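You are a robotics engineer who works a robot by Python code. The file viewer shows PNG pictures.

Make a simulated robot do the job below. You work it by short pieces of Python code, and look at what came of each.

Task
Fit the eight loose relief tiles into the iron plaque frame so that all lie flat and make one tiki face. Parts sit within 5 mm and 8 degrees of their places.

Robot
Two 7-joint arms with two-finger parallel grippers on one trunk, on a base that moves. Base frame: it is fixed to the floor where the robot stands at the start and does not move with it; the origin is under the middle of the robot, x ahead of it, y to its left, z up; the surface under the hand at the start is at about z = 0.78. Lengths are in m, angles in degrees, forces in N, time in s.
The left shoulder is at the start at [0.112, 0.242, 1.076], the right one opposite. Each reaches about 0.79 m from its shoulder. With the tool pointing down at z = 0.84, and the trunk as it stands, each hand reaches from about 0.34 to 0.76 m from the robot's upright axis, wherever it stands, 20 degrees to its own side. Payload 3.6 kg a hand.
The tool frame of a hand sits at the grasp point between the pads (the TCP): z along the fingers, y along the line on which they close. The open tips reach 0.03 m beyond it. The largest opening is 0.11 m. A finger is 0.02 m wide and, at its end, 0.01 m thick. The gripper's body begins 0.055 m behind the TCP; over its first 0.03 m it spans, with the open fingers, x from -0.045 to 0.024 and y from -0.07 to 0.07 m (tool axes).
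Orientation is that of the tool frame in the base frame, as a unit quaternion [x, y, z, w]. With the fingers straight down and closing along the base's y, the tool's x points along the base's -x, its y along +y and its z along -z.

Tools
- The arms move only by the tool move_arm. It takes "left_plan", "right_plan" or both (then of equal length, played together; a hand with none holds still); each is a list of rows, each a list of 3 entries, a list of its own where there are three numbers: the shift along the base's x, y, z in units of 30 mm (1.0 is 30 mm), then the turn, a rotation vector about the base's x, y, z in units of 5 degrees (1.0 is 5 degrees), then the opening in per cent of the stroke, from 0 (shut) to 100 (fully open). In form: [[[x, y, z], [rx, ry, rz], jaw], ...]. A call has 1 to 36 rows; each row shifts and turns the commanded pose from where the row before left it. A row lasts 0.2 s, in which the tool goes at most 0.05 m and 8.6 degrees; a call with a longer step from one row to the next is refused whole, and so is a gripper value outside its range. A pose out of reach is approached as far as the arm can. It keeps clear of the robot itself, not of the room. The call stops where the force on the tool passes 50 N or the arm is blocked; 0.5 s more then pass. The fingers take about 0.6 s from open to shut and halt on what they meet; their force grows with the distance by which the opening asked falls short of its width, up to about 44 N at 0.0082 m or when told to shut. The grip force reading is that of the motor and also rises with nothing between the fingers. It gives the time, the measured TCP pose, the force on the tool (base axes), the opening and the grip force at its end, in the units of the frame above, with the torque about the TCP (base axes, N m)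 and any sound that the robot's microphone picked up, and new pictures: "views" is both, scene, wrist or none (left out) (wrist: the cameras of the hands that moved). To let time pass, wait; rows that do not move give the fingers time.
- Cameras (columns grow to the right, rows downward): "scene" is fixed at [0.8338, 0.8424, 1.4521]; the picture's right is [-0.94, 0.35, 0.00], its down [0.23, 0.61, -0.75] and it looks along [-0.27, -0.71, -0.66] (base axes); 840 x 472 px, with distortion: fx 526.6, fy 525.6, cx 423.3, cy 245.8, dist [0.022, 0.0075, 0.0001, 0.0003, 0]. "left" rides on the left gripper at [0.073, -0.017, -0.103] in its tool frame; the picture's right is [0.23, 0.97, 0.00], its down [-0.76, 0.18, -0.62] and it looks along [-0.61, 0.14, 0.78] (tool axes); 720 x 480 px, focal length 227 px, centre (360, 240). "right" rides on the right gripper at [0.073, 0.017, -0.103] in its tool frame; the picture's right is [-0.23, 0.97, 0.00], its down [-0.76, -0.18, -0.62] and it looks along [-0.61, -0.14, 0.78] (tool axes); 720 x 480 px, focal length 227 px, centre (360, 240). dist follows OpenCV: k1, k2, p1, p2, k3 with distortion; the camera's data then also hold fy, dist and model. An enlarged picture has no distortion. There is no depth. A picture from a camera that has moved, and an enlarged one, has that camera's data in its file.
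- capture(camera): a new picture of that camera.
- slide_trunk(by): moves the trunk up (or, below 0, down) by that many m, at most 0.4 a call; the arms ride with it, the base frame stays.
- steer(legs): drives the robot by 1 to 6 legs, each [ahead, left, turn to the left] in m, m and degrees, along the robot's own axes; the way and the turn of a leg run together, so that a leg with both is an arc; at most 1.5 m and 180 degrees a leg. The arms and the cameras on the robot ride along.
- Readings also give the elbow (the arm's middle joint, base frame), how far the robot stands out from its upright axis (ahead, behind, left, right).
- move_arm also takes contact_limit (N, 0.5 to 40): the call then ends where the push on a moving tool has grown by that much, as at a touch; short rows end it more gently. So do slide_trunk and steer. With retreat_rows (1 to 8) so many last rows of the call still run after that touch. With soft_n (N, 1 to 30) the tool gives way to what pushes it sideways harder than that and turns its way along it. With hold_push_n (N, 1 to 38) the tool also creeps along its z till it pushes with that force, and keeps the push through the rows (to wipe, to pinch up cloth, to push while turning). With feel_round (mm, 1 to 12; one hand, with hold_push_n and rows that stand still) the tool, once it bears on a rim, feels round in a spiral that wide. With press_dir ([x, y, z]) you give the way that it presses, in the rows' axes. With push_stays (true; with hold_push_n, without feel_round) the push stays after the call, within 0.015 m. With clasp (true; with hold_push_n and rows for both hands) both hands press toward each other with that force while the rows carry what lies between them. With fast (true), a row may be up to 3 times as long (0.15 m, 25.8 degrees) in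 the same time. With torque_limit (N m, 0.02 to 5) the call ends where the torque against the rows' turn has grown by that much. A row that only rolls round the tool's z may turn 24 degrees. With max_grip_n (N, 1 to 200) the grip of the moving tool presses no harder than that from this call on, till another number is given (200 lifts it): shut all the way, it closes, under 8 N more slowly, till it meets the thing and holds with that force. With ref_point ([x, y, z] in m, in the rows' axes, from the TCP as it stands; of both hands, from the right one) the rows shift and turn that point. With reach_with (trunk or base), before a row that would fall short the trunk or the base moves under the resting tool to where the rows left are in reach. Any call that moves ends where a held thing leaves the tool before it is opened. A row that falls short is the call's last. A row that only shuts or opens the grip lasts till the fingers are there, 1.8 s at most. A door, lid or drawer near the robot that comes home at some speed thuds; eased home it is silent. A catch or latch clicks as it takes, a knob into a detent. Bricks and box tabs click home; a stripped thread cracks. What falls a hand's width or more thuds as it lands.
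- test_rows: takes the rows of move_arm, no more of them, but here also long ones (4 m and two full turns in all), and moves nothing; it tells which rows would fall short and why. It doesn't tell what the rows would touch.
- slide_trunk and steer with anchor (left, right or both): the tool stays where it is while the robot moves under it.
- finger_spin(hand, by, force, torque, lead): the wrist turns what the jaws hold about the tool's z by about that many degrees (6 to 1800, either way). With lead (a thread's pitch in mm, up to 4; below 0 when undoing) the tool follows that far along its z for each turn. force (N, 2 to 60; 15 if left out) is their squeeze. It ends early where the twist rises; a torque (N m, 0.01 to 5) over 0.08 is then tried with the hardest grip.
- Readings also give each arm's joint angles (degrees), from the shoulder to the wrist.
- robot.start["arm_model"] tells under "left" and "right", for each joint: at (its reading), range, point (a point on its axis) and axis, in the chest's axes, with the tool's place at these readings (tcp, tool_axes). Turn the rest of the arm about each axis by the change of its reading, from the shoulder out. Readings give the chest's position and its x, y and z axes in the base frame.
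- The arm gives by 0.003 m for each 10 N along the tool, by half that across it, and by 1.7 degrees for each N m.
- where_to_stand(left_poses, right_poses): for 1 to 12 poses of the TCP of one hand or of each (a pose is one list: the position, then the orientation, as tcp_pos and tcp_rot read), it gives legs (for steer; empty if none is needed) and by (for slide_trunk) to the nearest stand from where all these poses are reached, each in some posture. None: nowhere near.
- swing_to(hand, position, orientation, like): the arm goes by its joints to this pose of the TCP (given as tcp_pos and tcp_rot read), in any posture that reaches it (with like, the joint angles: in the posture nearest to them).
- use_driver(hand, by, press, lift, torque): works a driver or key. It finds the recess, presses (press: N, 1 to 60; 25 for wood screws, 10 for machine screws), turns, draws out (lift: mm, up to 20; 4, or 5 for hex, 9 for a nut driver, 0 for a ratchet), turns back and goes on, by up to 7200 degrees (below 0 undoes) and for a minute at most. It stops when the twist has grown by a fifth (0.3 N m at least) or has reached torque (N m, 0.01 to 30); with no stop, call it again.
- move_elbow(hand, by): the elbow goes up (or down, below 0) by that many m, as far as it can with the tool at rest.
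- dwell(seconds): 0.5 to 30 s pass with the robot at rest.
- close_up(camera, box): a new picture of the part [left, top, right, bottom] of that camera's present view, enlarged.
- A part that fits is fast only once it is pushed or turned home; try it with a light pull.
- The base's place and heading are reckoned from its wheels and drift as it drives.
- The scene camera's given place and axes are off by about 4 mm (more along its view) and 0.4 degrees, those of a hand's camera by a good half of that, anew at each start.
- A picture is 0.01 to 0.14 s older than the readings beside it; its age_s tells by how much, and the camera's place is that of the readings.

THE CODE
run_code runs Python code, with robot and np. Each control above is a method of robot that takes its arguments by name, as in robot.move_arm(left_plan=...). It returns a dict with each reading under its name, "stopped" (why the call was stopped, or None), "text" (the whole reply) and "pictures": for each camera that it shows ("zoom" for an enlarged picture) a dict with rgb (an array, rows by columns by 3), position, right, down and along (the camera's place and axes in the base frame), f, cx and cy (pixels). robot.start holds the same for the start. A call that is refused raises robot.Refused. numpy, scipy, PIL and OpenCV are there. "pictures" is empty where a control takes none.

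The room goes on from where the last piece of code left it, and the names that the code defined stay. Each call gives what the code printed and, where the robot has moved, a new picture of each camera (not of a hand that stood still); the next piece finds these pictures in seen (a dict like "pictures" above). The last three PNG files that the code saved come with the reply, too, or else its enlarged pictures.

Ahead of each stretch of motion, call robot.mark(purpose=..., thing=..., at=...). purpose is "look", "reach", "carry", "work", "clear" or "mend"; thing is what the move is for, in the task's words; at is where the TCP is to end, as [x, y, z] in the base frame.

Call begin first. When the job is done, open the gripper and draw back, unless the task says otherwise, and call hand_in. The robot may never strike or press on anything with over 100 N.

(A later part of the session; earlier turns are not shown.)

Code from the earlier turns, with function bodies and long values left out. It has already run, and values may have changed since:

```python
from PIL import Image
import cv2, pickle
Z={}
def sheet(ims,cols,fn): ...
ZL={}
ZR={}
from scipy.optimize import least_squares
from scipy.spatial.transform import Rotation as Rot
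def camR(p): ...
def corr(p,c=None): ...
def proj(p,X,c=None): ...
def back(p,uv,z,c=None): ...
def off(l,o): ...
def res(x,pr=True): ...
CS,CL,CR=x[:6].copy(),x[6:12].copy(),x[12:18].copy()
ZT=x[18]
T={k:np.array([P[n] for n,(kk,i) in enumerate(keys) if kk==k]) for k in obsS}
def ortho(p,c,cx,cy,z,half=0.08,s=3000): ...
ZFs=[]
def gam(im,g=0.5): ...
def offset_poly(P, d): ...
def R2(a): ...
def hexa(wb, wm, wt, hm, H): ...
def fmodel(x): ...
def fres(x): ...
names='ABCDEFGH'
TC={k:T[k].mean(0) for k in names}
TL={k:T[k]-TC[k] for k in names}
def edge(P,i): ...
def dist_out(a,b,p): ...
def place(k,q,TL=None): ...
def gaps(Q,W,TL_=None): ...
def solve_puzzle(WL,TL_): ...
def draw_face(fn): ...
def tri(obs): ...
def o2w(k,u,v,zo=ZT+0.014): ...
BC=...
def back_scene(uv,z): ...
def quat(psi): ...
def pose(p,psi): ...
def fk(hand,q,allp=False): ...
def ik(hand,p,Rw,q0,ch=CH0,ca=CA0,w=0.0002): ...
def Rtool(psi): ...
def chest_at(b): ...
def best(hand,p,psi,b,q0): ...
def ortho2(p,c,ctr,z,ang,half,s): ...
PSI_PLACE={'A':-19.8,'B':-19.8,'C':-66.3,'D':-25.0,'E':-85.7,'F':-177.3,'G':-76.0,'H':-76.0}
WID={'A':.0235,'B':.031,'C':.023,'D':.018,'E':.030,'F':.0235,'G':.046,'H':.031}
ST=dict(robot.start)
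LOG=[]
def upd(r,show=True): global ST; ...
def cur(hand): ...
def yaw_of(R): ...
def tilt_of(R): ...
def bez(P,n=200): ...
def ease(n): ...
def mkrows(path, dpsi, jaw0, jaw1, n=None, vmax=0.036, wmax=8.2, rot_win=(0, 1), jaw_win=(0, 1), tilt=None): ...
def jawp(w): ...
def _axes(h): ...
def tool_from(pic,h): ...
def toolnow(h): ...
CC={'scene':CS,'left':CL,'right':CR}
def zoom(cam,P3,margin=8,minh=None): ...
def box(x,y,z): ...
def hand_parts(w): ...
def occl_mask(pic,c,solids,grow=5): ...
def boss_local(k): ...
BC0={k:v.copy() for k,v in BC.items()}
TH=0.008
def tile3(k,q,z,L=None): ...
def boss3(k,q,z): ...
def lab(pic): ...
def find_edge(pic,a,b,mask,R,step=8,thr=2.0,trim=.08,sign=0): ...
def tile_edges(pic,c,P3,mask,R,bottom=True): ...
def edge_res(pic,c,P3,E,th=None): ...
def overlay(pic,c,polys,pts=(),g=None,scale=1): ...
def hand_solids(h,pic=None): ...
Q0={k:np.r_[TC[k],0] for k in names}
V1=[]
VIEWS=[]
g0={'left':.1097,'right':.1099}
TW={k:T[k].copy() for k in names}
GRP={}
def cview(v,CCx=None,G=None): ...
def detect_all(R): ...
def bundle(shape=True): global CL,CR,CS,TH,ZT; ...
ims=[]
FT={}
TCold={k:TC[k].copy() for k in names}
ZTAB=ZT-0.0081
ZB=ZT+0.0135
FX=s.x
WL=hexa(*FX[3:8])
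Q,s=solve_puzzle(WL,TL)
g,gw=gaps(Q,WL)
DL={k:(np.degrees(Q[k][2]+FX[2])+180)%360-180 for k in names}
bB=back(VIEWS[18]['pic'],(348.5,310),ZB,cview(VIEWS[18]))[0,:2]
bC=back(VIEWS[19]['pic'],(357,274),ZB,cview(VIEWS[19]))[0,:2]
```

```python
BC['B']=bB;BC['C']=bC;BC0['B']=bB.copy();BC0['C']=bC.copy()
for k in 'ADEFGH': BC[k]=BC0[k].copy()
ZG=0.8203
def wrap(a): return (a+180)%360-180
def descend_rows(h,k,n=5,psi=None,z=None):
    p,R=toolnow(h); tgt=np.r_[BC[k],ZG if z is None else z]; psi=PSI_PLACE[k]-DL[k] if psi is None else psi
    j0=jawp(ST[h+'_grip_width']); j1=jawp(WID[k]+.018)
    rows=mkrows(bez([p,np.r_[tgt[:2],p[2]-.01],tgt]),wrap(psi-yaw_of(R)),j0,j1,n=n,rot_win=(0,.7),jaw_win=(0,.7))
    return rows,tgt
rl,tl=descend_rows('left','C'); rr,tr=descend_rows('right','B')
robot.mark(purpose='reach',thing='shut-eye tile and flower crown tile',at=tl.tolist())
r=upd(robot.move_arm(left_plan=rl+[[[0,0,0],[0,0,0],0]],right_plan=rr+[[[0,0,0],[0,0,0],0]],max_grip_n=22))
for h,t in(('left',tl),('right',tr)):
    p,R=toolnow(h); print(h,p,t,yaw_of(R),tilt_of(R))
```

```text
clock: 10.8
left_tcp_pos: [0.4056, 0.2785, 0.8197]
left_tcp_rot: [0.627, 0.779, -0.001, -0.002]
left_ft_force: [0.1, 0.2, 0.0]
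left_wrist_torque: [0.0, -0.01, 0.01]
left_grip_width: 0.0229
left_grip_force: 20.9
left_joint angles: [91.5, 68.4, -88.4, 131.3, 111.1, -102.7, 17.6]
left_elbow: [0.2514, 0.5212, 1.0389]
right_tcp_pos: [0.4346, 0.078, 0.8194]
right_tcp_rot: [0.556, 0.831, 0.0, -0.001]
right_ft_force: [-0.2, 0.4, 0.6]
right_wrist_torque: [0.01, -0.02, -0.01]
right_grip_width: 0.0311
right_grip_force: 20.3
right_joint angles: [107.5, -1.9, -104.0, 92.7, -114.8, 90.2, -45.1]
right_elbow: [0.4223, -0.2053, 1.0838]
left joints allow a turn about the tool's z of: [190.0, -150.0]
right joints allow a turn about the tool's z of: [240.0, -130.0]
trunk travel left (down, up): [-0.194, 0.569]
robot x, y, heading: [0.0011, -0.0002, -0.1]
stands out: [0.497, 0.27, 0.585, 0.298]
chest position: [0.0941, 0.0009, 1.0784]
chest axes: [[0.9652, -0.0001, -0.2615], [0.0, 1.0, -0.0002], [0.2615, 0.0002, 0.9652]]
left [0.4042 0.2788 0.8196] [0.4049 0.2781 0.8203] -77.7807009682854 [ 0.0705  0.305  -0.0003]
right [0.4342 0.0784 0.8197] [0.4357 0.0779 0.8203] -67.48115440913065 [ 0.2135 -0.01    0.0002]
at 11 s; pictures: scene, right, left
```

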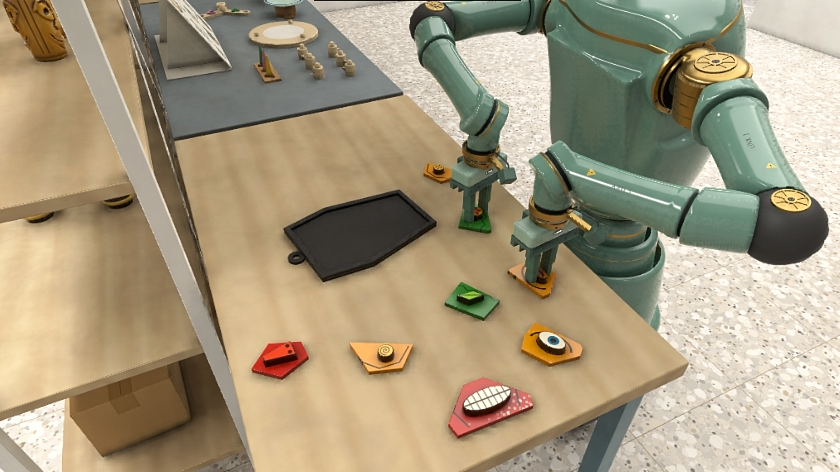

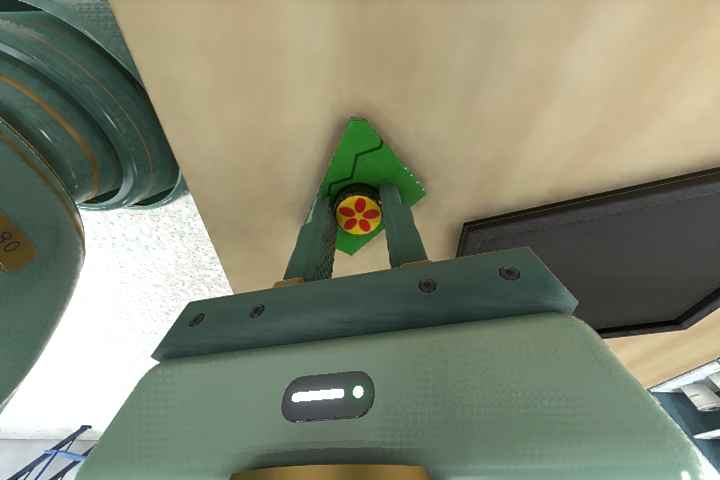

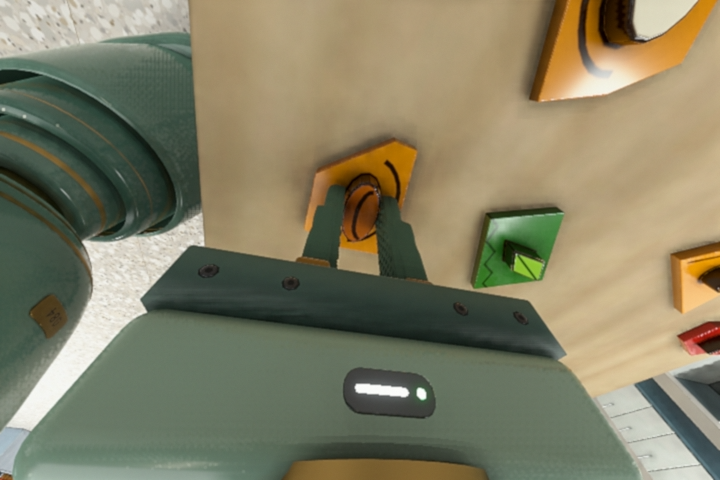

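```python
def tile6(k,x):
    # x: px,py,yaw,z,rx,ry
    P=np.c_[TL[k]@R2(x[2]).T,np.zeros(len(TL[k]))]
    return Rot.from_rotvec([x[4],x[5],0]).apply(P)+[x[0],x[1],x[3]]
def fit_tile(k,pics,x0,sz=.0001,st=.01,extra=(),Rs=(14,7,4),cs=None,bottom=True,verbose=True):
    x=np.array(x0,float); xp=x.copy(); cs=cs or [CC[p['cam']] for p in pics]
    for R in Rs:
        EE=[]
        for p,c in zip(pics,cs):
            sol=[boss3(k,x[:3],x[3])]+list(extra)+(hand_solids(p['cam'],p) if p['cam']!='scene' else SCENE_OCC)
            EE.append(tile_edges(p,c,tile6(k,x),occl_mask(p,c,sol),R,bottom))
        def f(x):
            e=np.concatenate([edge_res(p,c,tile6(k,x),E) for p,c,E in zip(pics,cs,EE)])
            e=np.sign(e)*np.sqrt(2*np.log1p(e**2/2))/2
            return np.r_[e,(x[3]-xp[3])/sz,(x[4:6]-xp[4:6])/np.radians(st),(x[:2]-xp[:2])/.01,(x[2]-xp[2])/.2]
        s=least_squares(f,x,x_scale=.001); x=s.x
    sd=np.sqrt(np.diag(np.linalg.inv(s.jac.T@s.jac)))
    if verbose:
        print(k,'fit xy',x[:2],'yaw %.2f z %.4f tilt'%(np.degrees(x[2]),x[3]),np.degrees(x[4:]).round(2),'sd mm',(sd[[0,1,3]]*1000).round(2),'n/med',[(len(e),round(float(np.median(np.abs(e))),2) if len(e) else None) for e in [edge_res(p,c,tile6(k,x),E) for p,c,E in zip(pics,cs,EE)]])
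    ims=[overlay(p,c,[(tile6(k,x),(0,0,255))],np.concatenate([e[2] for e in E]) if E else ()) for p,c,E in zip(pics,cs,EE)]
    return x,ims
SCENE_OCC=[]
def x6(q,z): return np.array([q[0],q[1],q[2],z,0,0.])
HELD={}
def set_held(h,k,x,pic):
    p,R=tool_from(pic,h); Rw=Rot.from_rotvec([x[4],x[5],0])*Rot.from_euler('z',x[2])
    HELD[h]=dict(k=k,p=R.inv().apply(np.array([x[0],x[1],x[3]])-p),R=R.inv()*Rw)
def held_x(h,pR=None):
    p,R=pR or toolnow(h); H=HELD[h]; X=R.apply(H['p'])+p; Rw=R*H['R']; M=Rw.as_matrix(); yaw=np.arctan2(M[1,0],M[0,0])
    t=(Rw*Rot.from_euler('z',-yaw)).as_rotvec(); return np.array([X[0],X[1],yaw,X[2],t[0],t[1]])
ims=[]
SCENE_OCC=hand_solids('left')+hand_solids('right')
for h,k in(('left','C'),('right','B')):
    z=zoom(h,tile3(k,Q0[k],ZT)); x,im=fit_tile(k,[z],x6(Q0[k],ZT),Rs=(20,8,4)); ims+=im; set_held(h,k,x,z)
    print(' shift',(x[:2]-TC[k])*1000)
    zs=zoom('scene',tile3(k,Q0[k],ZT)); x2,im=fit_tile(k,[zs],x,Rs=(8,4)); ims+=im
    print(' scene-hand',(x2[:2]-x[:2])*1000,np.degrees(x2[2]-x[2]))
z=zoom('left',tile3('D',Q0['D'],ZT)); x,im=fit_tile('D',[z],x6(Q0['D'],ZT)); print((x[:2]-TC['D'])*1000); VIEWS.append(dict(cam='left',k='D',pic=z,grp='L2'))
sheet(ims,2,'s1.png')
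```

```text
C fit xy [0.409  0.2716] yaw 0.29 z 0.7881 tilt [-0.  0.] sd mm [0.08 0.06 0.09] n/med [(122, 0.3)]
 shift [-1.0371  1.0461]
C fit xy [0.4094 0.2702] yaw -0.07 z 0.7881 tilt [-0. -0.] sd mm [0.17 0.22 0.1 ] n/med [(71, 0.58)]
 scene-hand [ 0.401 -1.442] -0.35546225960330574
B fit xy [0.4323 0.0862] yaw -0.00 z 0.7881 tilt [-0.  0.] sd mm [0.58 0.17 0.1 ] n/med [(17, 0.12)]
 shift [-0.9479  0.4079]
B fit xy [0.4312 0.0845] yaw 0.43 z 0.7881 tilt [0. 0.] sd mm [0.19 0.23 0.1 ] n/med [(57, 0.53)]
 scene-hand [-1.1894 -1.7279] 0.43740098296655644
D fit xy [0.5375 0.2908] yaw -0.09 z 0.7881 tilt [0. 0.] sd mm [0.1  0.05 0.09] n/med [(190, 0.81)]
[-0.2576  1.4261]
at 11 s; pictures: s1.png
```

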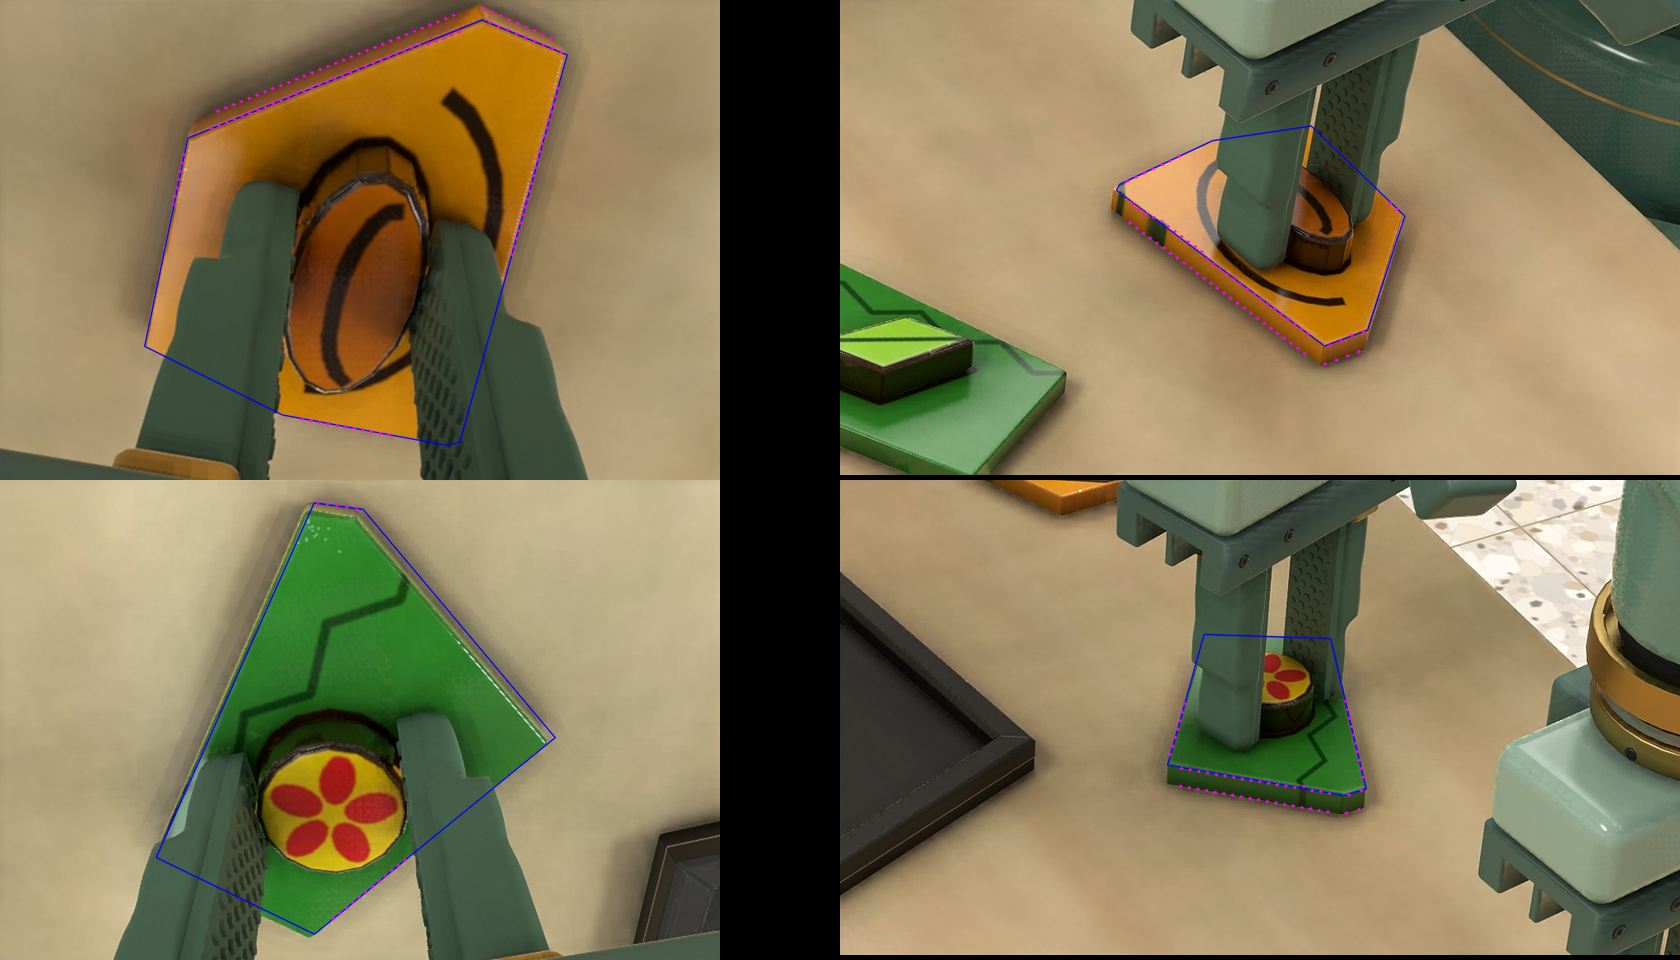

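```python
def tile_edges(pic,c,P3,mask,R,bottom=True):
    _,t=corr(pic,c); n=len(P3); E=[]
    uv=proj(pic,P3,c); ub=proj(pic,P3-[0,0,TH],c)
    for i in range(n):
        j=(i+1)%n; facing=dist_out(P3[i,:2],P3[j,:2],t[:2])>0
        sep=abs(dist_out(uv[i],uv[j],(ub[i]+ub[j])/2))
        if not facing or sep<=9: E.append((i,0,find_edge(pic,uv[i],uv[j],mask,R)))
        else:
            Rr=min(R,sep*.45)
            E.append((i,0,find_edge(pic,uv[i],uv[j],mask,Rr)))
            if bottom: E.append((i,1,find_edge(pic,ub[i],ub[j],mask,Rr)))
    return [e for e in E if len(e[2])]
z=zoom('right',tile3('B',Q0['B'],ZT)); x,im=fit_tile('B',[z],x6(np.r_[.4312,.0855,0],ZT),Rs=(14,8,4)); set_held('right','B',x,z)
Image.fromarray(im[0]).save('s1.png')
GZ={h:toolnow(h)[0][2] for h in('left','right')}
up=mkrows([[0,0,0],[0,0,.045]],0,0,0,n=4)
robot.mark(purpose='carry',thing='flower crown tile and shut-eye tile',at=[.757,.021,.825])
r=upd(robot.move_arm(left_plan=up,right_plan=up),False); print(r['stopped'],r['left_grip_width'],r['right_grip_width'],r['left_ft_force'],r['right_ft_force'])
if r['stopped'] is None:
    r=upd(robot.steer(legs=[[0.135,0.02,0]]))
```

```text
B fit xy [0.4312 0.0848] yaw 0.12 z 0.7881 tilt [-0. -0.] sd mm [0.07 0.07 0.1 ] n/med [(84, 0.25)]
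stopped in row 4 (left hand): the held thing left the tool; the commanded pose is now the measured one 0.0003 0.0 [-0.2, -0.2, 0.0] [-0.4, -0.5, 0.9]
at 13 s; pictures: scene, right, left, s1.png
```

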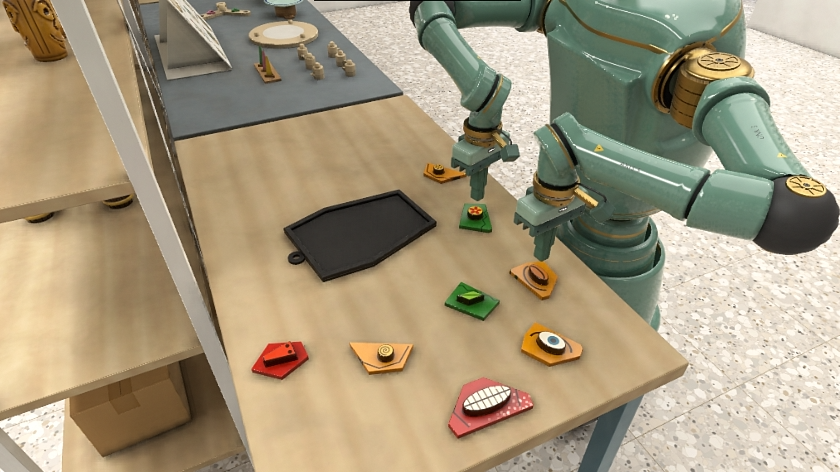

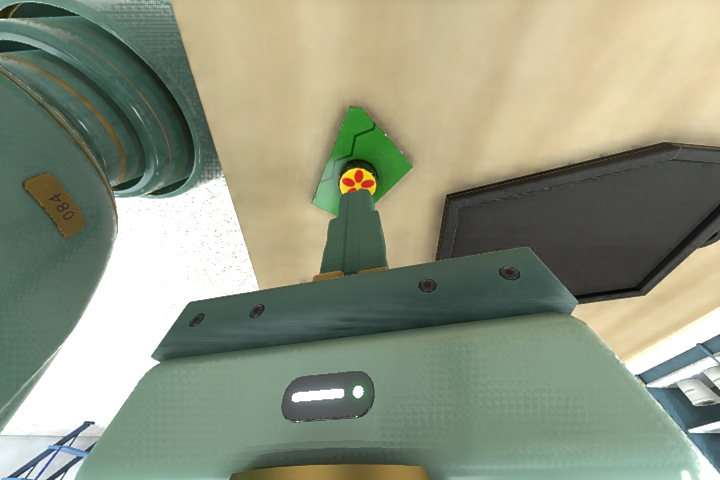

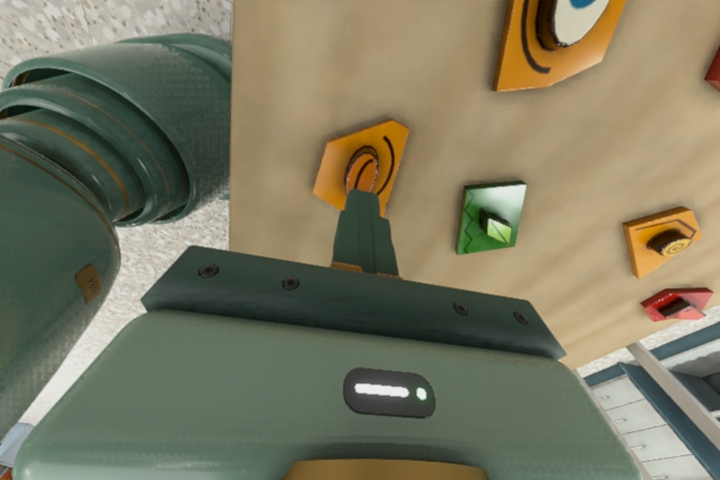

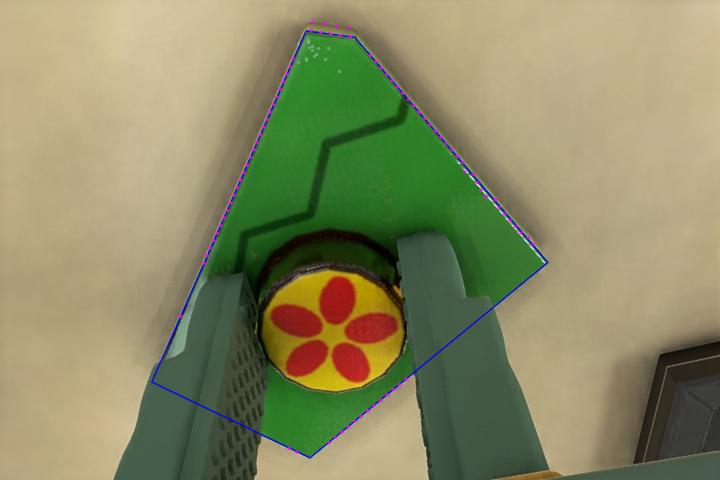

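```python
print(LOG[-1]['text']); print(up)
SCENE_OCC=hand_solids('left')+hand_solids('right')
ims=[];XN={}
for h,k in(('left','C'),('right','B')):
    zs=zoom('scene',tile3(k,Q0[k],ZT)); x2,im=fit_tile(k,[zs],x6(Q0[k],ZT),Rs=(16,8,4)); XN[k]=x2
    print(' shift',(x2[:2]-TC[k])*1000)
    u=proj(zs,np.r_[BC[k],ZB-.006],CS)[0].astype(int)
    ims.append(cv2.resize(gam(zs['rgb'],.55)[u[1]-95:u[1]+95,u[0]-140:u[0]+140],None,fx=3,fy=3,interpolation=cv2.INTER_CUBIC))
for k in 'DF':
    z=zoom('left',boss3(k,Q0[k],ZT)); ims.append(gam(z['rgb'],.55))
sheet(ims,2,'s1.png')
```

```text
clock: 12.8
left_tcp_pos: [0.4054, 0.2775, 0.8651]
left_tcp_rot: [0.627, 0.779, -0.002, 0.001]
left_ft_force: [-0.2, -0.2, 0.0]
left_wrist_torque: [-0.02, -0.01, 0.0]
left_grip_width: 0.0003
left_grip_force: 24.1
left_joint angles: [98.3, 69.2, -86.2, 132.7, 121.6, -108.9, 20.7]
left_elbow: [0.2506, 0.5234, 1.0603]
right_tcp_pos: [0.4344, 0.0778, 0.8638]
right_tcp_rot: [0.556, 0.831, 0.001, -0.001]
right_ft_force: [-0.4, -0.5, 0.9]
right_wrist_torque: [-0.01, -0.01, 0.01]
right_grip_width: 0.0
right_grip_force: 5.6
right_joint angles: [112.6, -1.0, -100.8, 94.0, -111.2, 93.8, -47.0]
right_elbow: [0.4226, -0.2053, 1.1078]
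left joints allow a turn about the tool's z of: [220.0, -150.0]
right joints allow a turn about the tool's z of: [240.0, -120.0]
trunk travel left (down, up): [-0.192, 0.571]
robot x, y, heading: [0.0011, -0.0002, -0.1]
stands out: [0.498, 0.27, 0.587, 0.297]
chest position: [0.094, 0.0009, 1.0784]
chest axes: [[0.9652, 0.0, -0.2614], [0.0, 1.0, -0.0002], [0.2614, 0.0002, 0.9652]]
stopped in row 4 (left hand): the held thing left the tool; the commanded pose is now the measured one
[[[0.0, 0.0, 0.22058823529411764], [0, 0, 0.0], 0.0], [[0.0, 0.0, 0.5294117647058824], [0, 0, 0.0], 0.0], [[0.0, 0.0, 0.5294117647058825], [0, 0, 0.0], 0.0], [[0.0, 0.0, 0.22058823529411756], [0, 0, 0.0], 0.0]]
C fit xy [0.4082 0.2733] yaw -3.44 z 0.7881 tilt [-0. -0.] sd mm [0.13 0.16 0.1 ] n/med [(101, 0.49)]
 shift [-1.8868  2.7085]
B fit xy [0.43  0.083] yaw 1.71 z 0.7881 tilt [-0.  0.] sd mm [0.15 0.2  0.1 ] n/med [(80, 0.27)]
 shift [-3.3402 -2.7639]
at 13 s; pictures: s1.png
```

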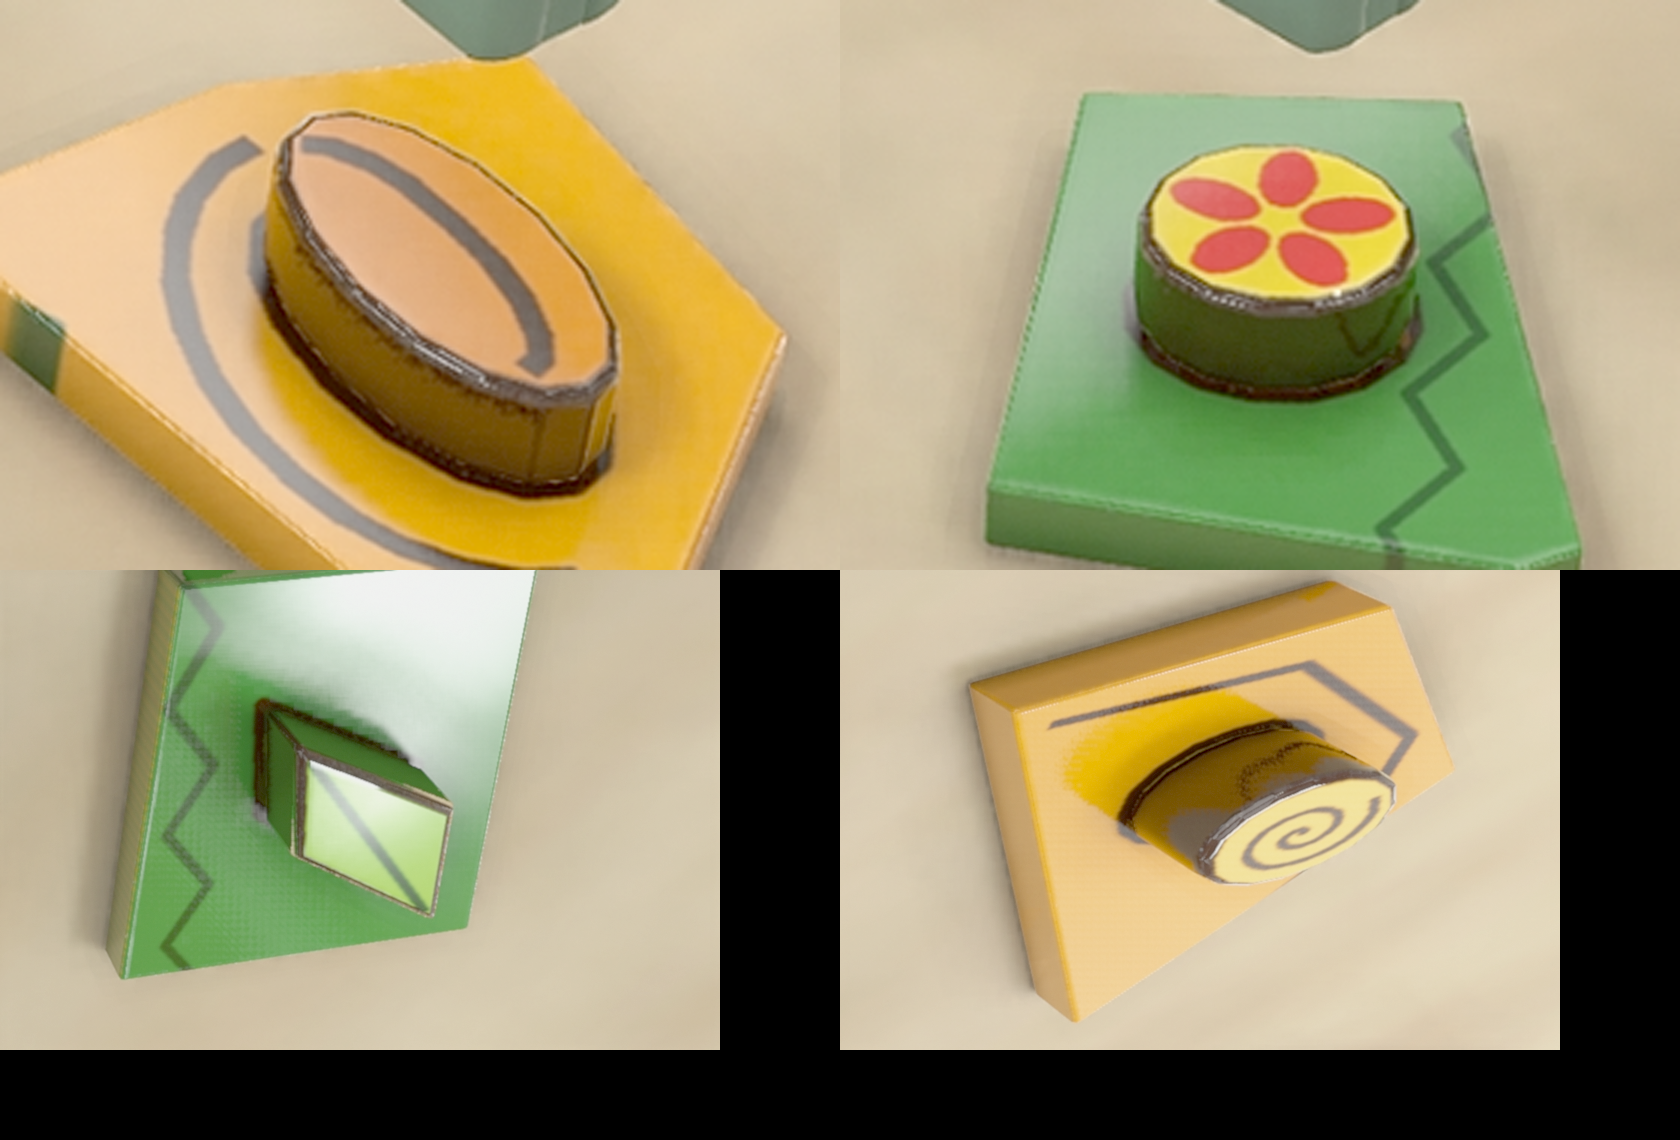

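```python
ZG=0.8192
QN={}
for k in 'BC':
    x=XN[k]; QN[k]=x[:3].copy(); BC[k]=R2(x[2])@(BC0[k]-TC[k])+x[:2]
def regrip_rows(h,k):
    p,R=toolnow(h); tgt=np.r_[BC[k],ZG]; psi=PSI_PLACE[k]-DL[k]+np.degrees(QN[k][2]); j=jawp(WID[k]+.018)
    rows=mkrows(bez([p,np.r_[tgt[:2],p[2]-.01],tgt]),wrap(psi-yaw_of(R)),j,j,n=6,rot_win=(0,.7))
    return rows+[[[0,0,0],[0,0,0],0]],tgt
rl,tl=regrip_rows('left','C'); rr,tr=regrip_rows('right','B')
robot.mark(purpose='mend',thing='shut-eye tile and flower crown tile',at=tl.tolist())
r=upd(robot.move_arm(left_plan=rl,right_plan=rr,max_grip_n=200),False)
print(r['clock'],r['stopped'],[(r[h+'_grip_width'],r[h+'_grip_force'],r[h+'_ft_force']) for h in('left','right')])
SCENE_OCC=hand_solids('left')+hand_solids('right'); ims=[]; X_on={}
for h,k in(('left','C'),('right','B')):
    zs=zoom('scene',tile3(k,QN[k],ZT)); x2,im=fit_tile(k,[zs],x6(QN[k],ZT),Rs=(12,8,4)); X_on[k]=x2
    z=zoom(h,tile3(k,QN[k],ZT)); x,im=fit_tile(k,[z],x2,Rs=(20,8,4)); set_held(h,k,x,z); print(toolnow(h)[0])
up=[[[0,0,d/30],[0,0,0],0] for d in (1,2,2,1.5)]
r=upd(robot.move_arm(left_plan=up,right_plan=up),False)
print(r['clock'],r['stopped'],[(r[h+'_grip_width'],r[h+'_grip_force'],r[h+'_ft_force']) for h in('left','right')])
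for h,k in(('left','C'),('right','B')):
    xh=held_x(h); zs=zoom('scene',tile6(k,xh)); z=zoom(h,tile6(k,xh))
    ims+=[overlay(zs,CS,[(tile6(k,xh),(0,0,255))]),overlay(z,CC[h],[(tile6(k,xh),(0,0,255))])]
sheet(ims,2,'s1.png')
```

```text
15.3 None [(0.0225, 44.1, [0.7, -0.6, 1.5]), (0.0305, 44.3, [-0.9, 0.2, -0.4])]
C fit xy [0.4078 0.2726] yaw -1.85 z 0.7881 tilt [-0. -0.] sd mm [0.15 0.19 0.1 ] n/med [(80, 0.56)]
C fit xy [0.4086 0.2737] yaw -1.41 z 0.7881 tilt [-0.  0.] sd mm [0.08 0.06 0.09] n/med [(119, 0.3)]
[0.4037 0.2816 0.8186]
B fit xy [0.429  0.0823] yaw 1.80 z 0.7881 tilt [0. 0.] sd mm [0.2  0.24 0.1 ] n/med [(56, 0.48)]
B fit xy [0.4288 0.0826] yaw 1.59 z 0.7881 tilt [-0. -0.] sd mm [0.06 0.07 0.1 ] n/med [(90, 0.3)]
[0.4323 0.0752 0.8196]
16.4 None [(0.0225, 43.8, [-0.3, 0.0, -1.7]), (0.0305, 43.2, [0.0, 1.0, -0.5])]
at 16 s; pictures: scene, right, left, s1.png
```

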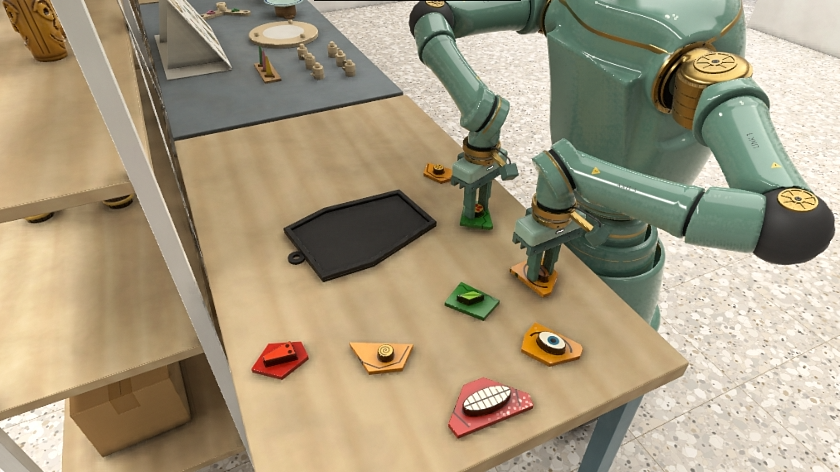

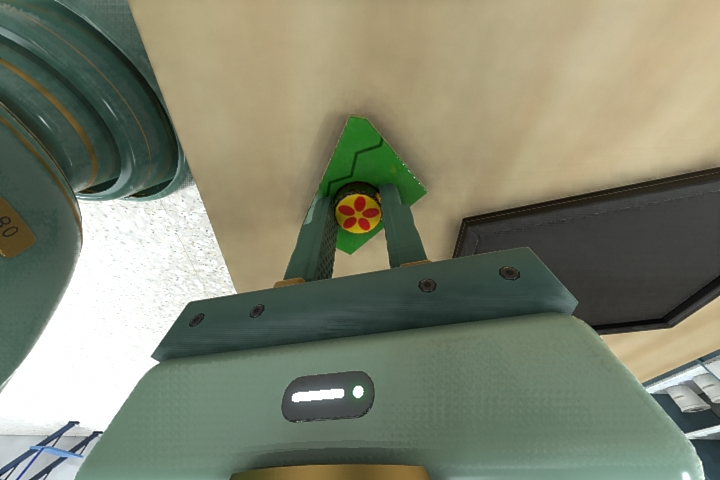

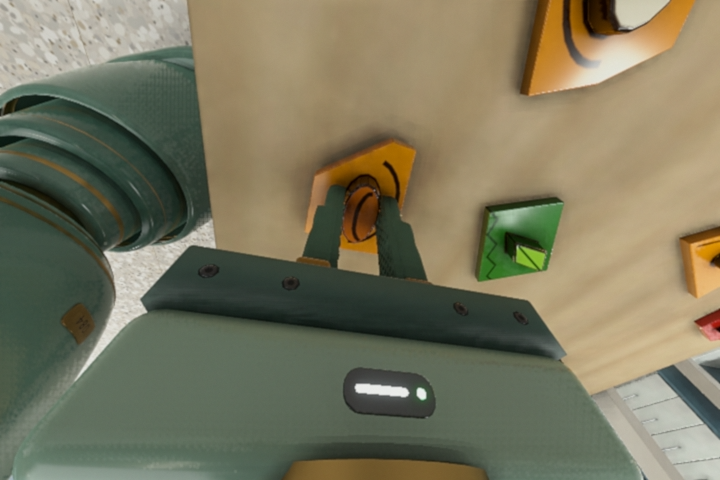

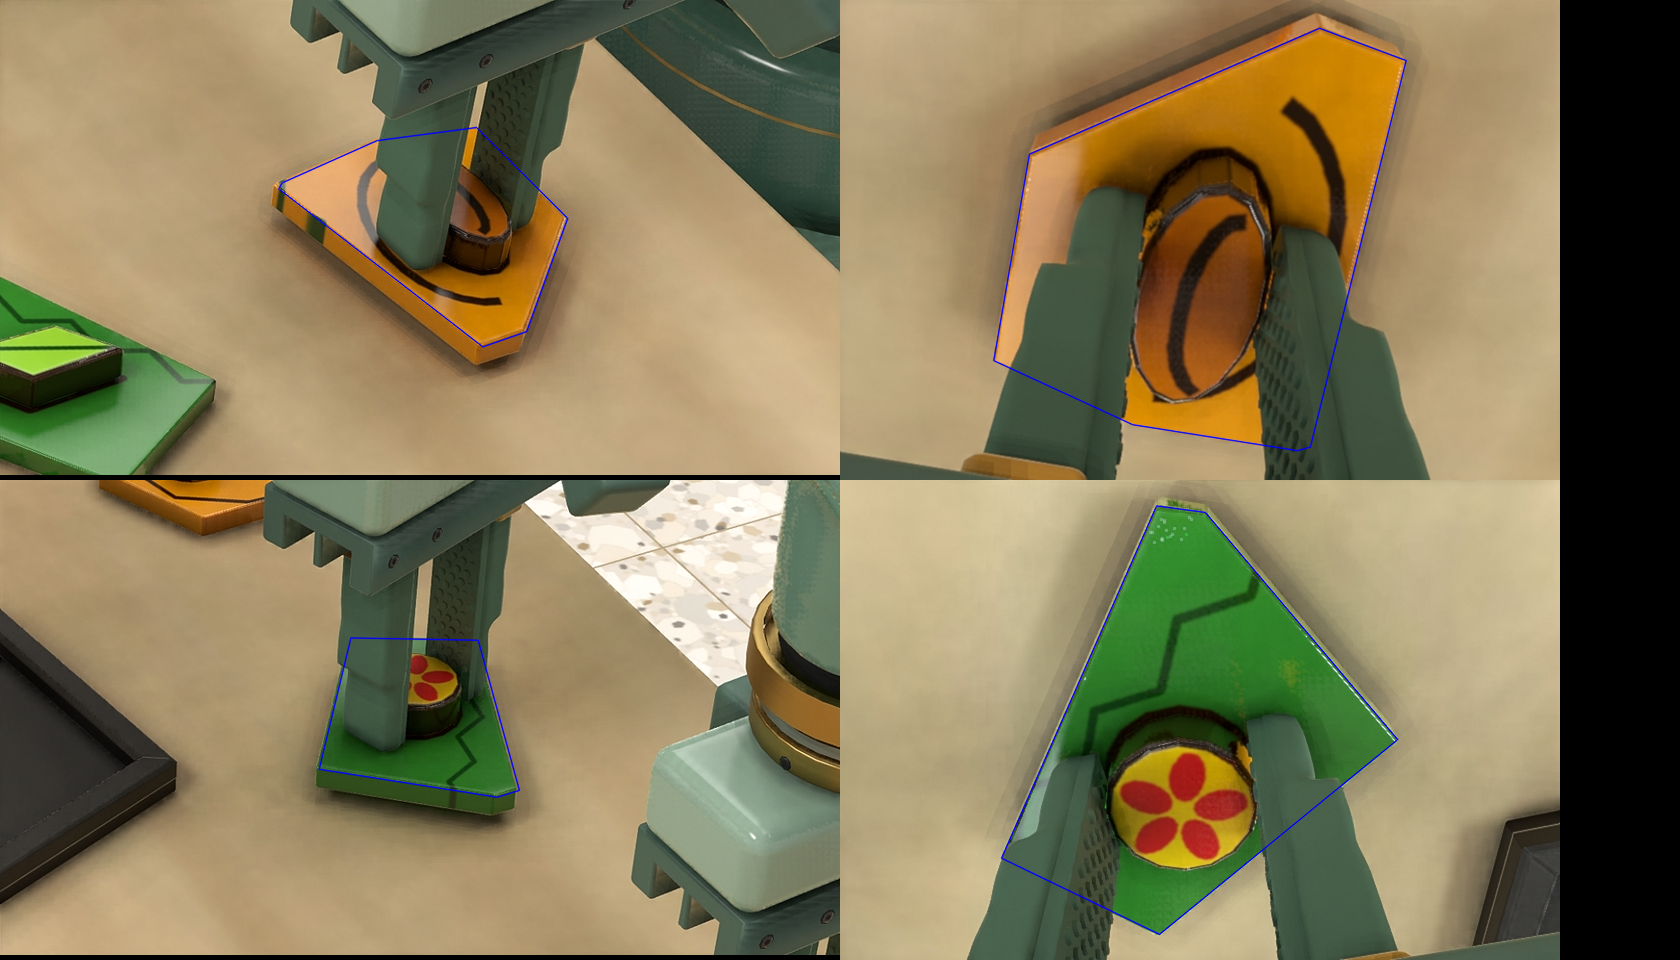

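```python
robot.mark(purpose='carry',thing='flower crown tile and shut-eye tile',at=[.757,.021,.825])
up=[[[0,0,d/30],[0,0,0],0] for d in (3,6,8,8,7,4)]
r=upd(robot.move_arm(left_plan=up,right_plan=up),False)
print(r['clock'],r['stopped'],[(r[h+'_grip_width'],r[h+'_grip_force'],r[h+'_ft_force']) for h in('left','right')])
def slip(h):
    k=HELD[h]['k']; pR=toolnow(h); xh=held_x(h,pR); z=zoom(h,tile6(k,xh)); xh=held_x(h,tool_from(z,h))
    x,im=fit_tile(k,[z],xh,sz=.001,st=1.5,Rs=(10,5,4),verbose=False)
    d=x-xh; print(h,k,'moved in hand mm',(d[[0,1,3]]*1000).round(2),'deg',np.degrees(d[[2,4,5]]).round(2)); return d,im
ok=r['stopped'] is None
if ok:
    for h in('left','right'):
        d,im=slip(h); ok&=np.abs(d[[0,1,3]]).max()<.0012
if ok: r=upd(robot.steer(legs=[[0.135,0.02,0]]))
```

```text
18.0 None [(0.0225, 44.3, [0.2, -0.2, -1.7]), (0.0305, 44.1, [0.2, -0.5, -1.3])]
left C moved in hand mm [-0.07  0.04 -0.04] deg [-0.22 -0.28  0.61]
right B moved in hand mm [-0.07  0.09  0.42] deg [-0.09 -0.11  0.08]
clock: 20.5
left_tcp_pos: [0.5374, 0.3028, 0.8615]
left_tcp_rot: [0.65, 0.76, -0.002, 0.002]
left_ft_force: [1.0, -0.2, -1.5]
left_wrist_torque: [0.04, -0.01, 0.05]
left_grip_width: 0.0225
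left_grip_force: 43.5
left_joint angles: [96.6, 70.2, -85.2, 133.0, 120.5, -108.5, 16.4]
left_elbow: [0.3829, 0.5434, 1.0575]
right_tcp_pos: [0.5669, 0.0961, 0.8629]
right_tcp_rot: [0.544, 0.839, 0.001, 0.0]
right_ft_force: [-0.6, -0.1, -1.3]
right_wrist_torque: [-0.04, 0.0, 0.02]
right_grip_width: 0.0305
right_grip_force: 43.5
right_joint angles: [112.8, -0.9, -101.6, 94.5, -111.0, 93.1, -48.1]
right_elbow: [0.5581, -0.1883, 1.1116]
trunk travel left (down, up): [-0.192, 0.571]
robot x, y, heading: [0.1344, 0.0182, 0.2]
stands out: [0.498, 0.291, 0.59, 0.298]
chest position: [0.2289, 0.0192, 1.0788]
chest axes: [[0.9653, 0.0011, -0.2611], [-0.0012, 1.0, -0.0001], [0.2611, 0.0004, 0.9653]]
at 20 s; pictures: scene, right, left, 166_zoom.png, 169_zoom.png
```

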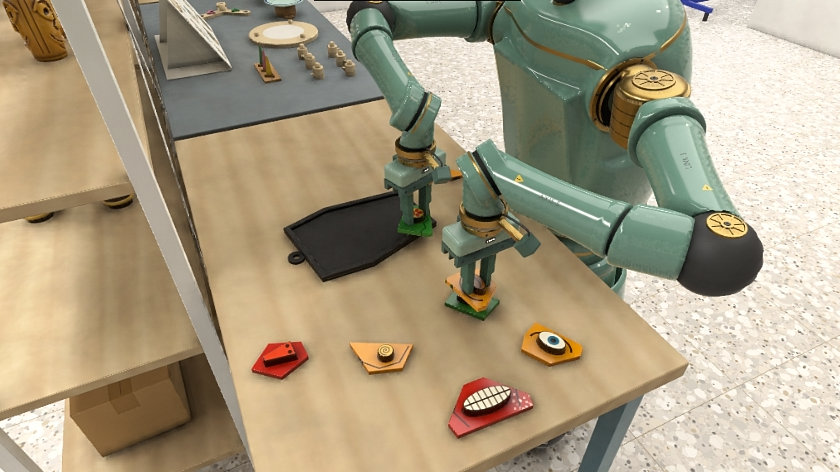

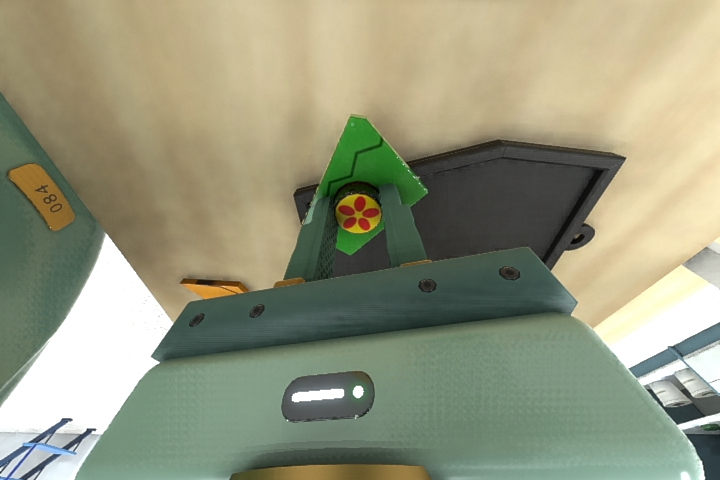

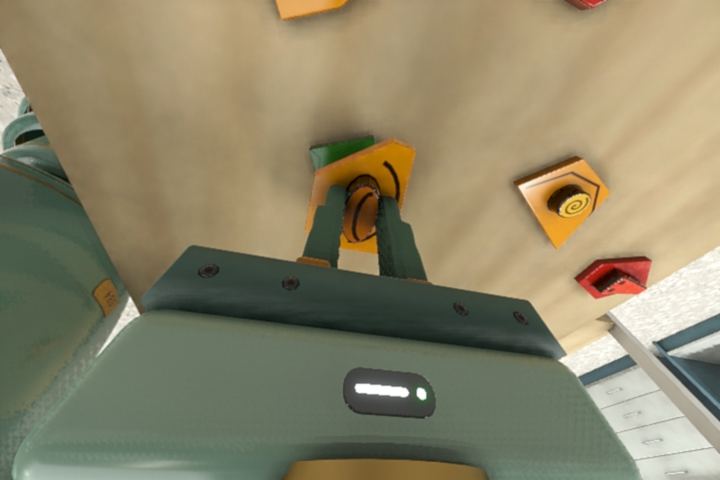

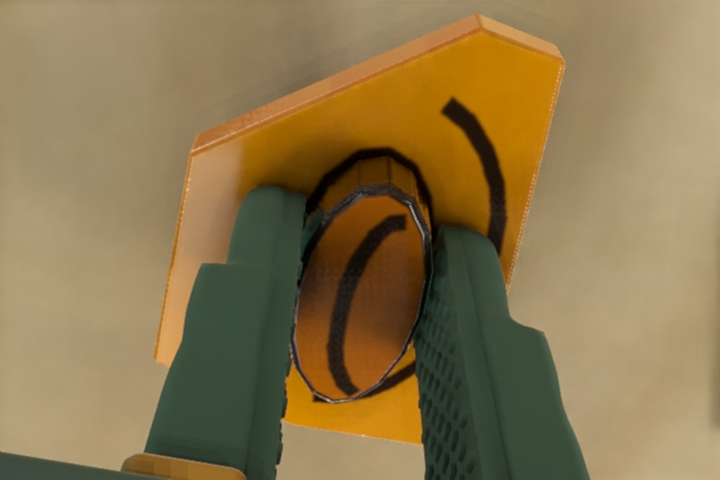

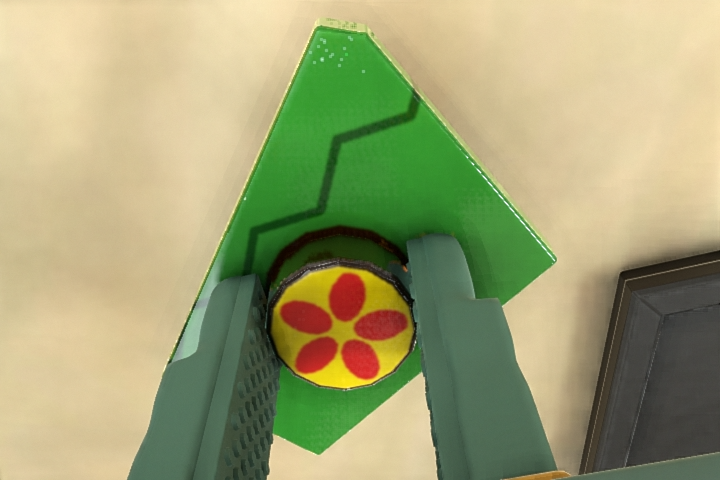

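```python
def frame_edges(pic,c,M,mask,R,inner=True):
    uv={k:proj(pic,v,c) for k,v in M.items()}; Rc,t=corr(pic,c); E=[]; H,W=pic['rgb'].shape[:2]
    for i in range(6):
        j=(i+1)%6
        if min(((M['ob'][[i,j]]-t)@Rc[2]))<.03: continue
        a,b=uv['to'][i],uv['to'][j]; d=(b-a)/np.linalg.norm(b-a); nrm=np.array([-d[1],d[0]])
        so=np.sign(nrm@(proj(pic,np.r_[offset_poly(M['to'][:,:2],.002)[[i,j]].mean(0),M['to'][0,2]],c)[0]-a))
        out={k:so*nrm@((uv[k][i]+uv[k][j])/2-a) for k in uv}
        ks=max(('to','ow','ob'),key=out.get)
        def clipseg(p,q):
            ts=np.linspace(0,1,400); ts=ts[(ts>.04)&(ts<.96)]; P=p+ts[:,None]*(q-p); ok=(P[:,0]>0)&(P[:,0]<W)&(P[:,1]>0)&(P[:,1]<H)
            return (P[ok][0],P[ok][-1]) if ok.sum()>2 else None
        sg=clipseg(uv[ks][i],uv[ks][j])
        if sg: E.append((i,ks,find_edge(pic,*sg,mask,R,step=10,thr=3,trim=0,sign=so)))
        if inner and out['iw']-out['if']>8:
            sg=clipseg(uv['if'][i],uv['if'][j])
            if sg: E.append((i,'if',find_edge(pic,*sg,mask,min(R,5),step=10,thr=.8,trim=0,sign=-so)))
    return [e for e in E if len(e[2])]
def frame_res(pic,c,M,E):
    r=[]
    for i,k,pts in E:
        a,b=proj(pic,M[k][[i,(i+1)%6]],c); d=(b-a)/np.linalg.norm(b-a); r.append((pts-a)@np.array([-d[1],d[0]]))
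    return np.concatenate(r) if r else np.zeros(0)
def ring_solid():
    return np.array([np.r_[(np.array([FX[7]/2+a,b]))@R2(FX[2]).T+FX[:2],z] for a in(.008,.045) for b in(-.019,.019) for z in(ZTAB,ZTAB+.008)])
def rob(e): return np.sign(e)*np.sqrt(2*np.log1p(e**2/2))/2
def tile_solid(k,x):
    P=tile6(k,x); return np.r_[P,P-[0,0,TH]]
def zoom_box(cam,b):
    z=robot.close_up(camera=cam,box=[int(v) for v in b])['pictures']['zoom']; z['cam']=cam; z['grip']={hh:ST[hh+'_grip_width'] for hh in('left','right')}; return z
ZR2=[zoom_box('right',b) for b in([270,120,450,240],[420,110,660,270],[510,150,690,270])]
for p in ZFs: p['cam']='scene'
ZR['FR']['cam']='right';ZR['FR']['grip']=g0; ZL['FR']['cam']='left';ZL['FR']['grip']=g0
FV=[(p,lambda d:CS) for p in ZFs]+[(ZR['FR'],lambda d:CR+GRP['R0']+d[6:12]),(ZL['FR'],lambda d:CL+GRP['L0']+d[12:18])]+[(p,lambda d:CR+d[:6]) for p in ZR2]
xB=held_x('right'); dd=np.zeros(18); Fx=FX.copy()
for R in(16,8,4):
    M=fmodel(Fx); EE=[]
    for p,cf in FV:
        sol=[ring_solid()]+([] if p['cam']=='scene' else hand_solids(p['cam'],p))
        c0=cf(np.zeros(18)); m=occl_mask(p,c0,sol,8)
        if any(p is q for q in ZR2): m|=occl_mask(p,c0,[tile_solid('B',xB)],12)
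        EE.append(frame_edges(p,cf(dd),M,m,R,inner=R<10))
    def f(x):
        M=fmodel(x[:13]); d=x[13:]
        return np.r_[rob(np.concatenate([frame_res(p,cf(d),M,E) for (p,cf),E in zip(FV,EE)])),fres(x[:13])/2,d[:6]/np.r_[[.004]*3,[.01]*3],d[6:]/np.tile(np.r_[[.0006]*3,[.002]*3],2)]
    s=least_squares(f,np.r_[Fx,dd],x_scale=.001); Fx=s.x[:13]; dd=s.x[13:]
print(FX[:2],np.degrees(FX[2]),FX[3:]*1000); print(Fx[:2],np.degrees(Fx[2]),Fx[3:]*1000); print(dd.reshape(3,6)*np.r_[[1000]*3,[57.3]*3])
M=fmodel(Fx)
for (p,cf),E in zip(FV,EE): print(p['cam'],[(i,k,len(pts),round(float(np.median(frame_res(p,cf(dd),M,[(i,k,pts)]))),2)) for i,k,pts in E])
ims=[overlay(p,cf(dd),[(M['if'],(255,255,0))],np.concatenate([e[2] for e in E]),g=.6) for (p,cf),E in [list(zip(FV,EE))[i] for i in(0,3,5,6)]]
sheet(ims,2,'s1.png')
R1,t1=corr(ZR2[0],CR); R2_,t2=corr(ZR2[0],CR+dd[:6]); print('cam shift',(t2-t1)*1000,np.degrees(Rot.from_matrix(R2_.T@R1).as_rotvec()))
```

```text
[0.6593 0.0336] 14.037008020318583 [ 60.2572  90.6115  76.4043 155.4701 240.8673  10.6155   1.6976   5.194    8.0179   1.5955]
[0.6594 0.0336] 14.033001689810078 [ 60.302   90.5639  76.5507 155.638  241.1423  10.707    1.5905   5.2959   8.2737   1.8356]
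[[ 1.442   1.3044  2.2034 -0.0338 -0.0166 -0.1524]
 [-0.1144 -0.106  -0.0238 -0.0247  0.0379 -0.0052]
 [ 0.0512 -0.0547 -0.0363 -0.0283 -0.0066 -0.0137]]
scene [(0, 'ow', 5, -0.09), (0, 'if', 12, -0.05), (1, 'ob', 26, 0.02), (2, 'ob', 10, -0.0), (3, 'ob', 16, -0.42), (4, 'to', 24, -0.29), (4, 'if', 22, -0.09), (5, 'to', 25, -0.19), (5, 'if', 39, 0.1)]
scene [(0, 'ow', 27, -0.12), (0, 'if', 23, -0.18), (1, 'ob', 32, -0.13), (4, 'to', 7, -0.3), (4, 'if', 9, 0.05), (5, 'to', 42, -0.15), (5, 'if', 40, 0.15)]
scene [(1, 'ob', 30, 0.12), (2, 'ob', 29, 0.15), (3, 'ob', 22, -0.18), (4, 'to', 13, -0.38), (4, 'if', 18, -0.21)]
right [(0, 'ob', 28, 0.03), (1, 'ow', 7, -0.01), (5, 'ow', 24, 0.02)]
left [(0, 'ob', 31, 0.0), (1, 'ob', 15, 0.03), (5, 'to', 28, 0.24), (5, 'if', 26, -0.23)]
right [(0, 'ow', 6, -0.03), (1, 'ob', 20, -0.01)]
right [(1, 'ob', 20, 0.09), (2, 'ob', 31, -0.02), (3, 'to', 19, 0.06), (3, 'if', 17, 0.04)]
right [(3, 'to', 25, 0.03), (3, 'if', 23, -0.08)]
cam shift [ 1.8749 -2.0722 -0.9091] [ 0.0539 -0.0995 -0.1088]
at 20 s; pictures: s1.png
```

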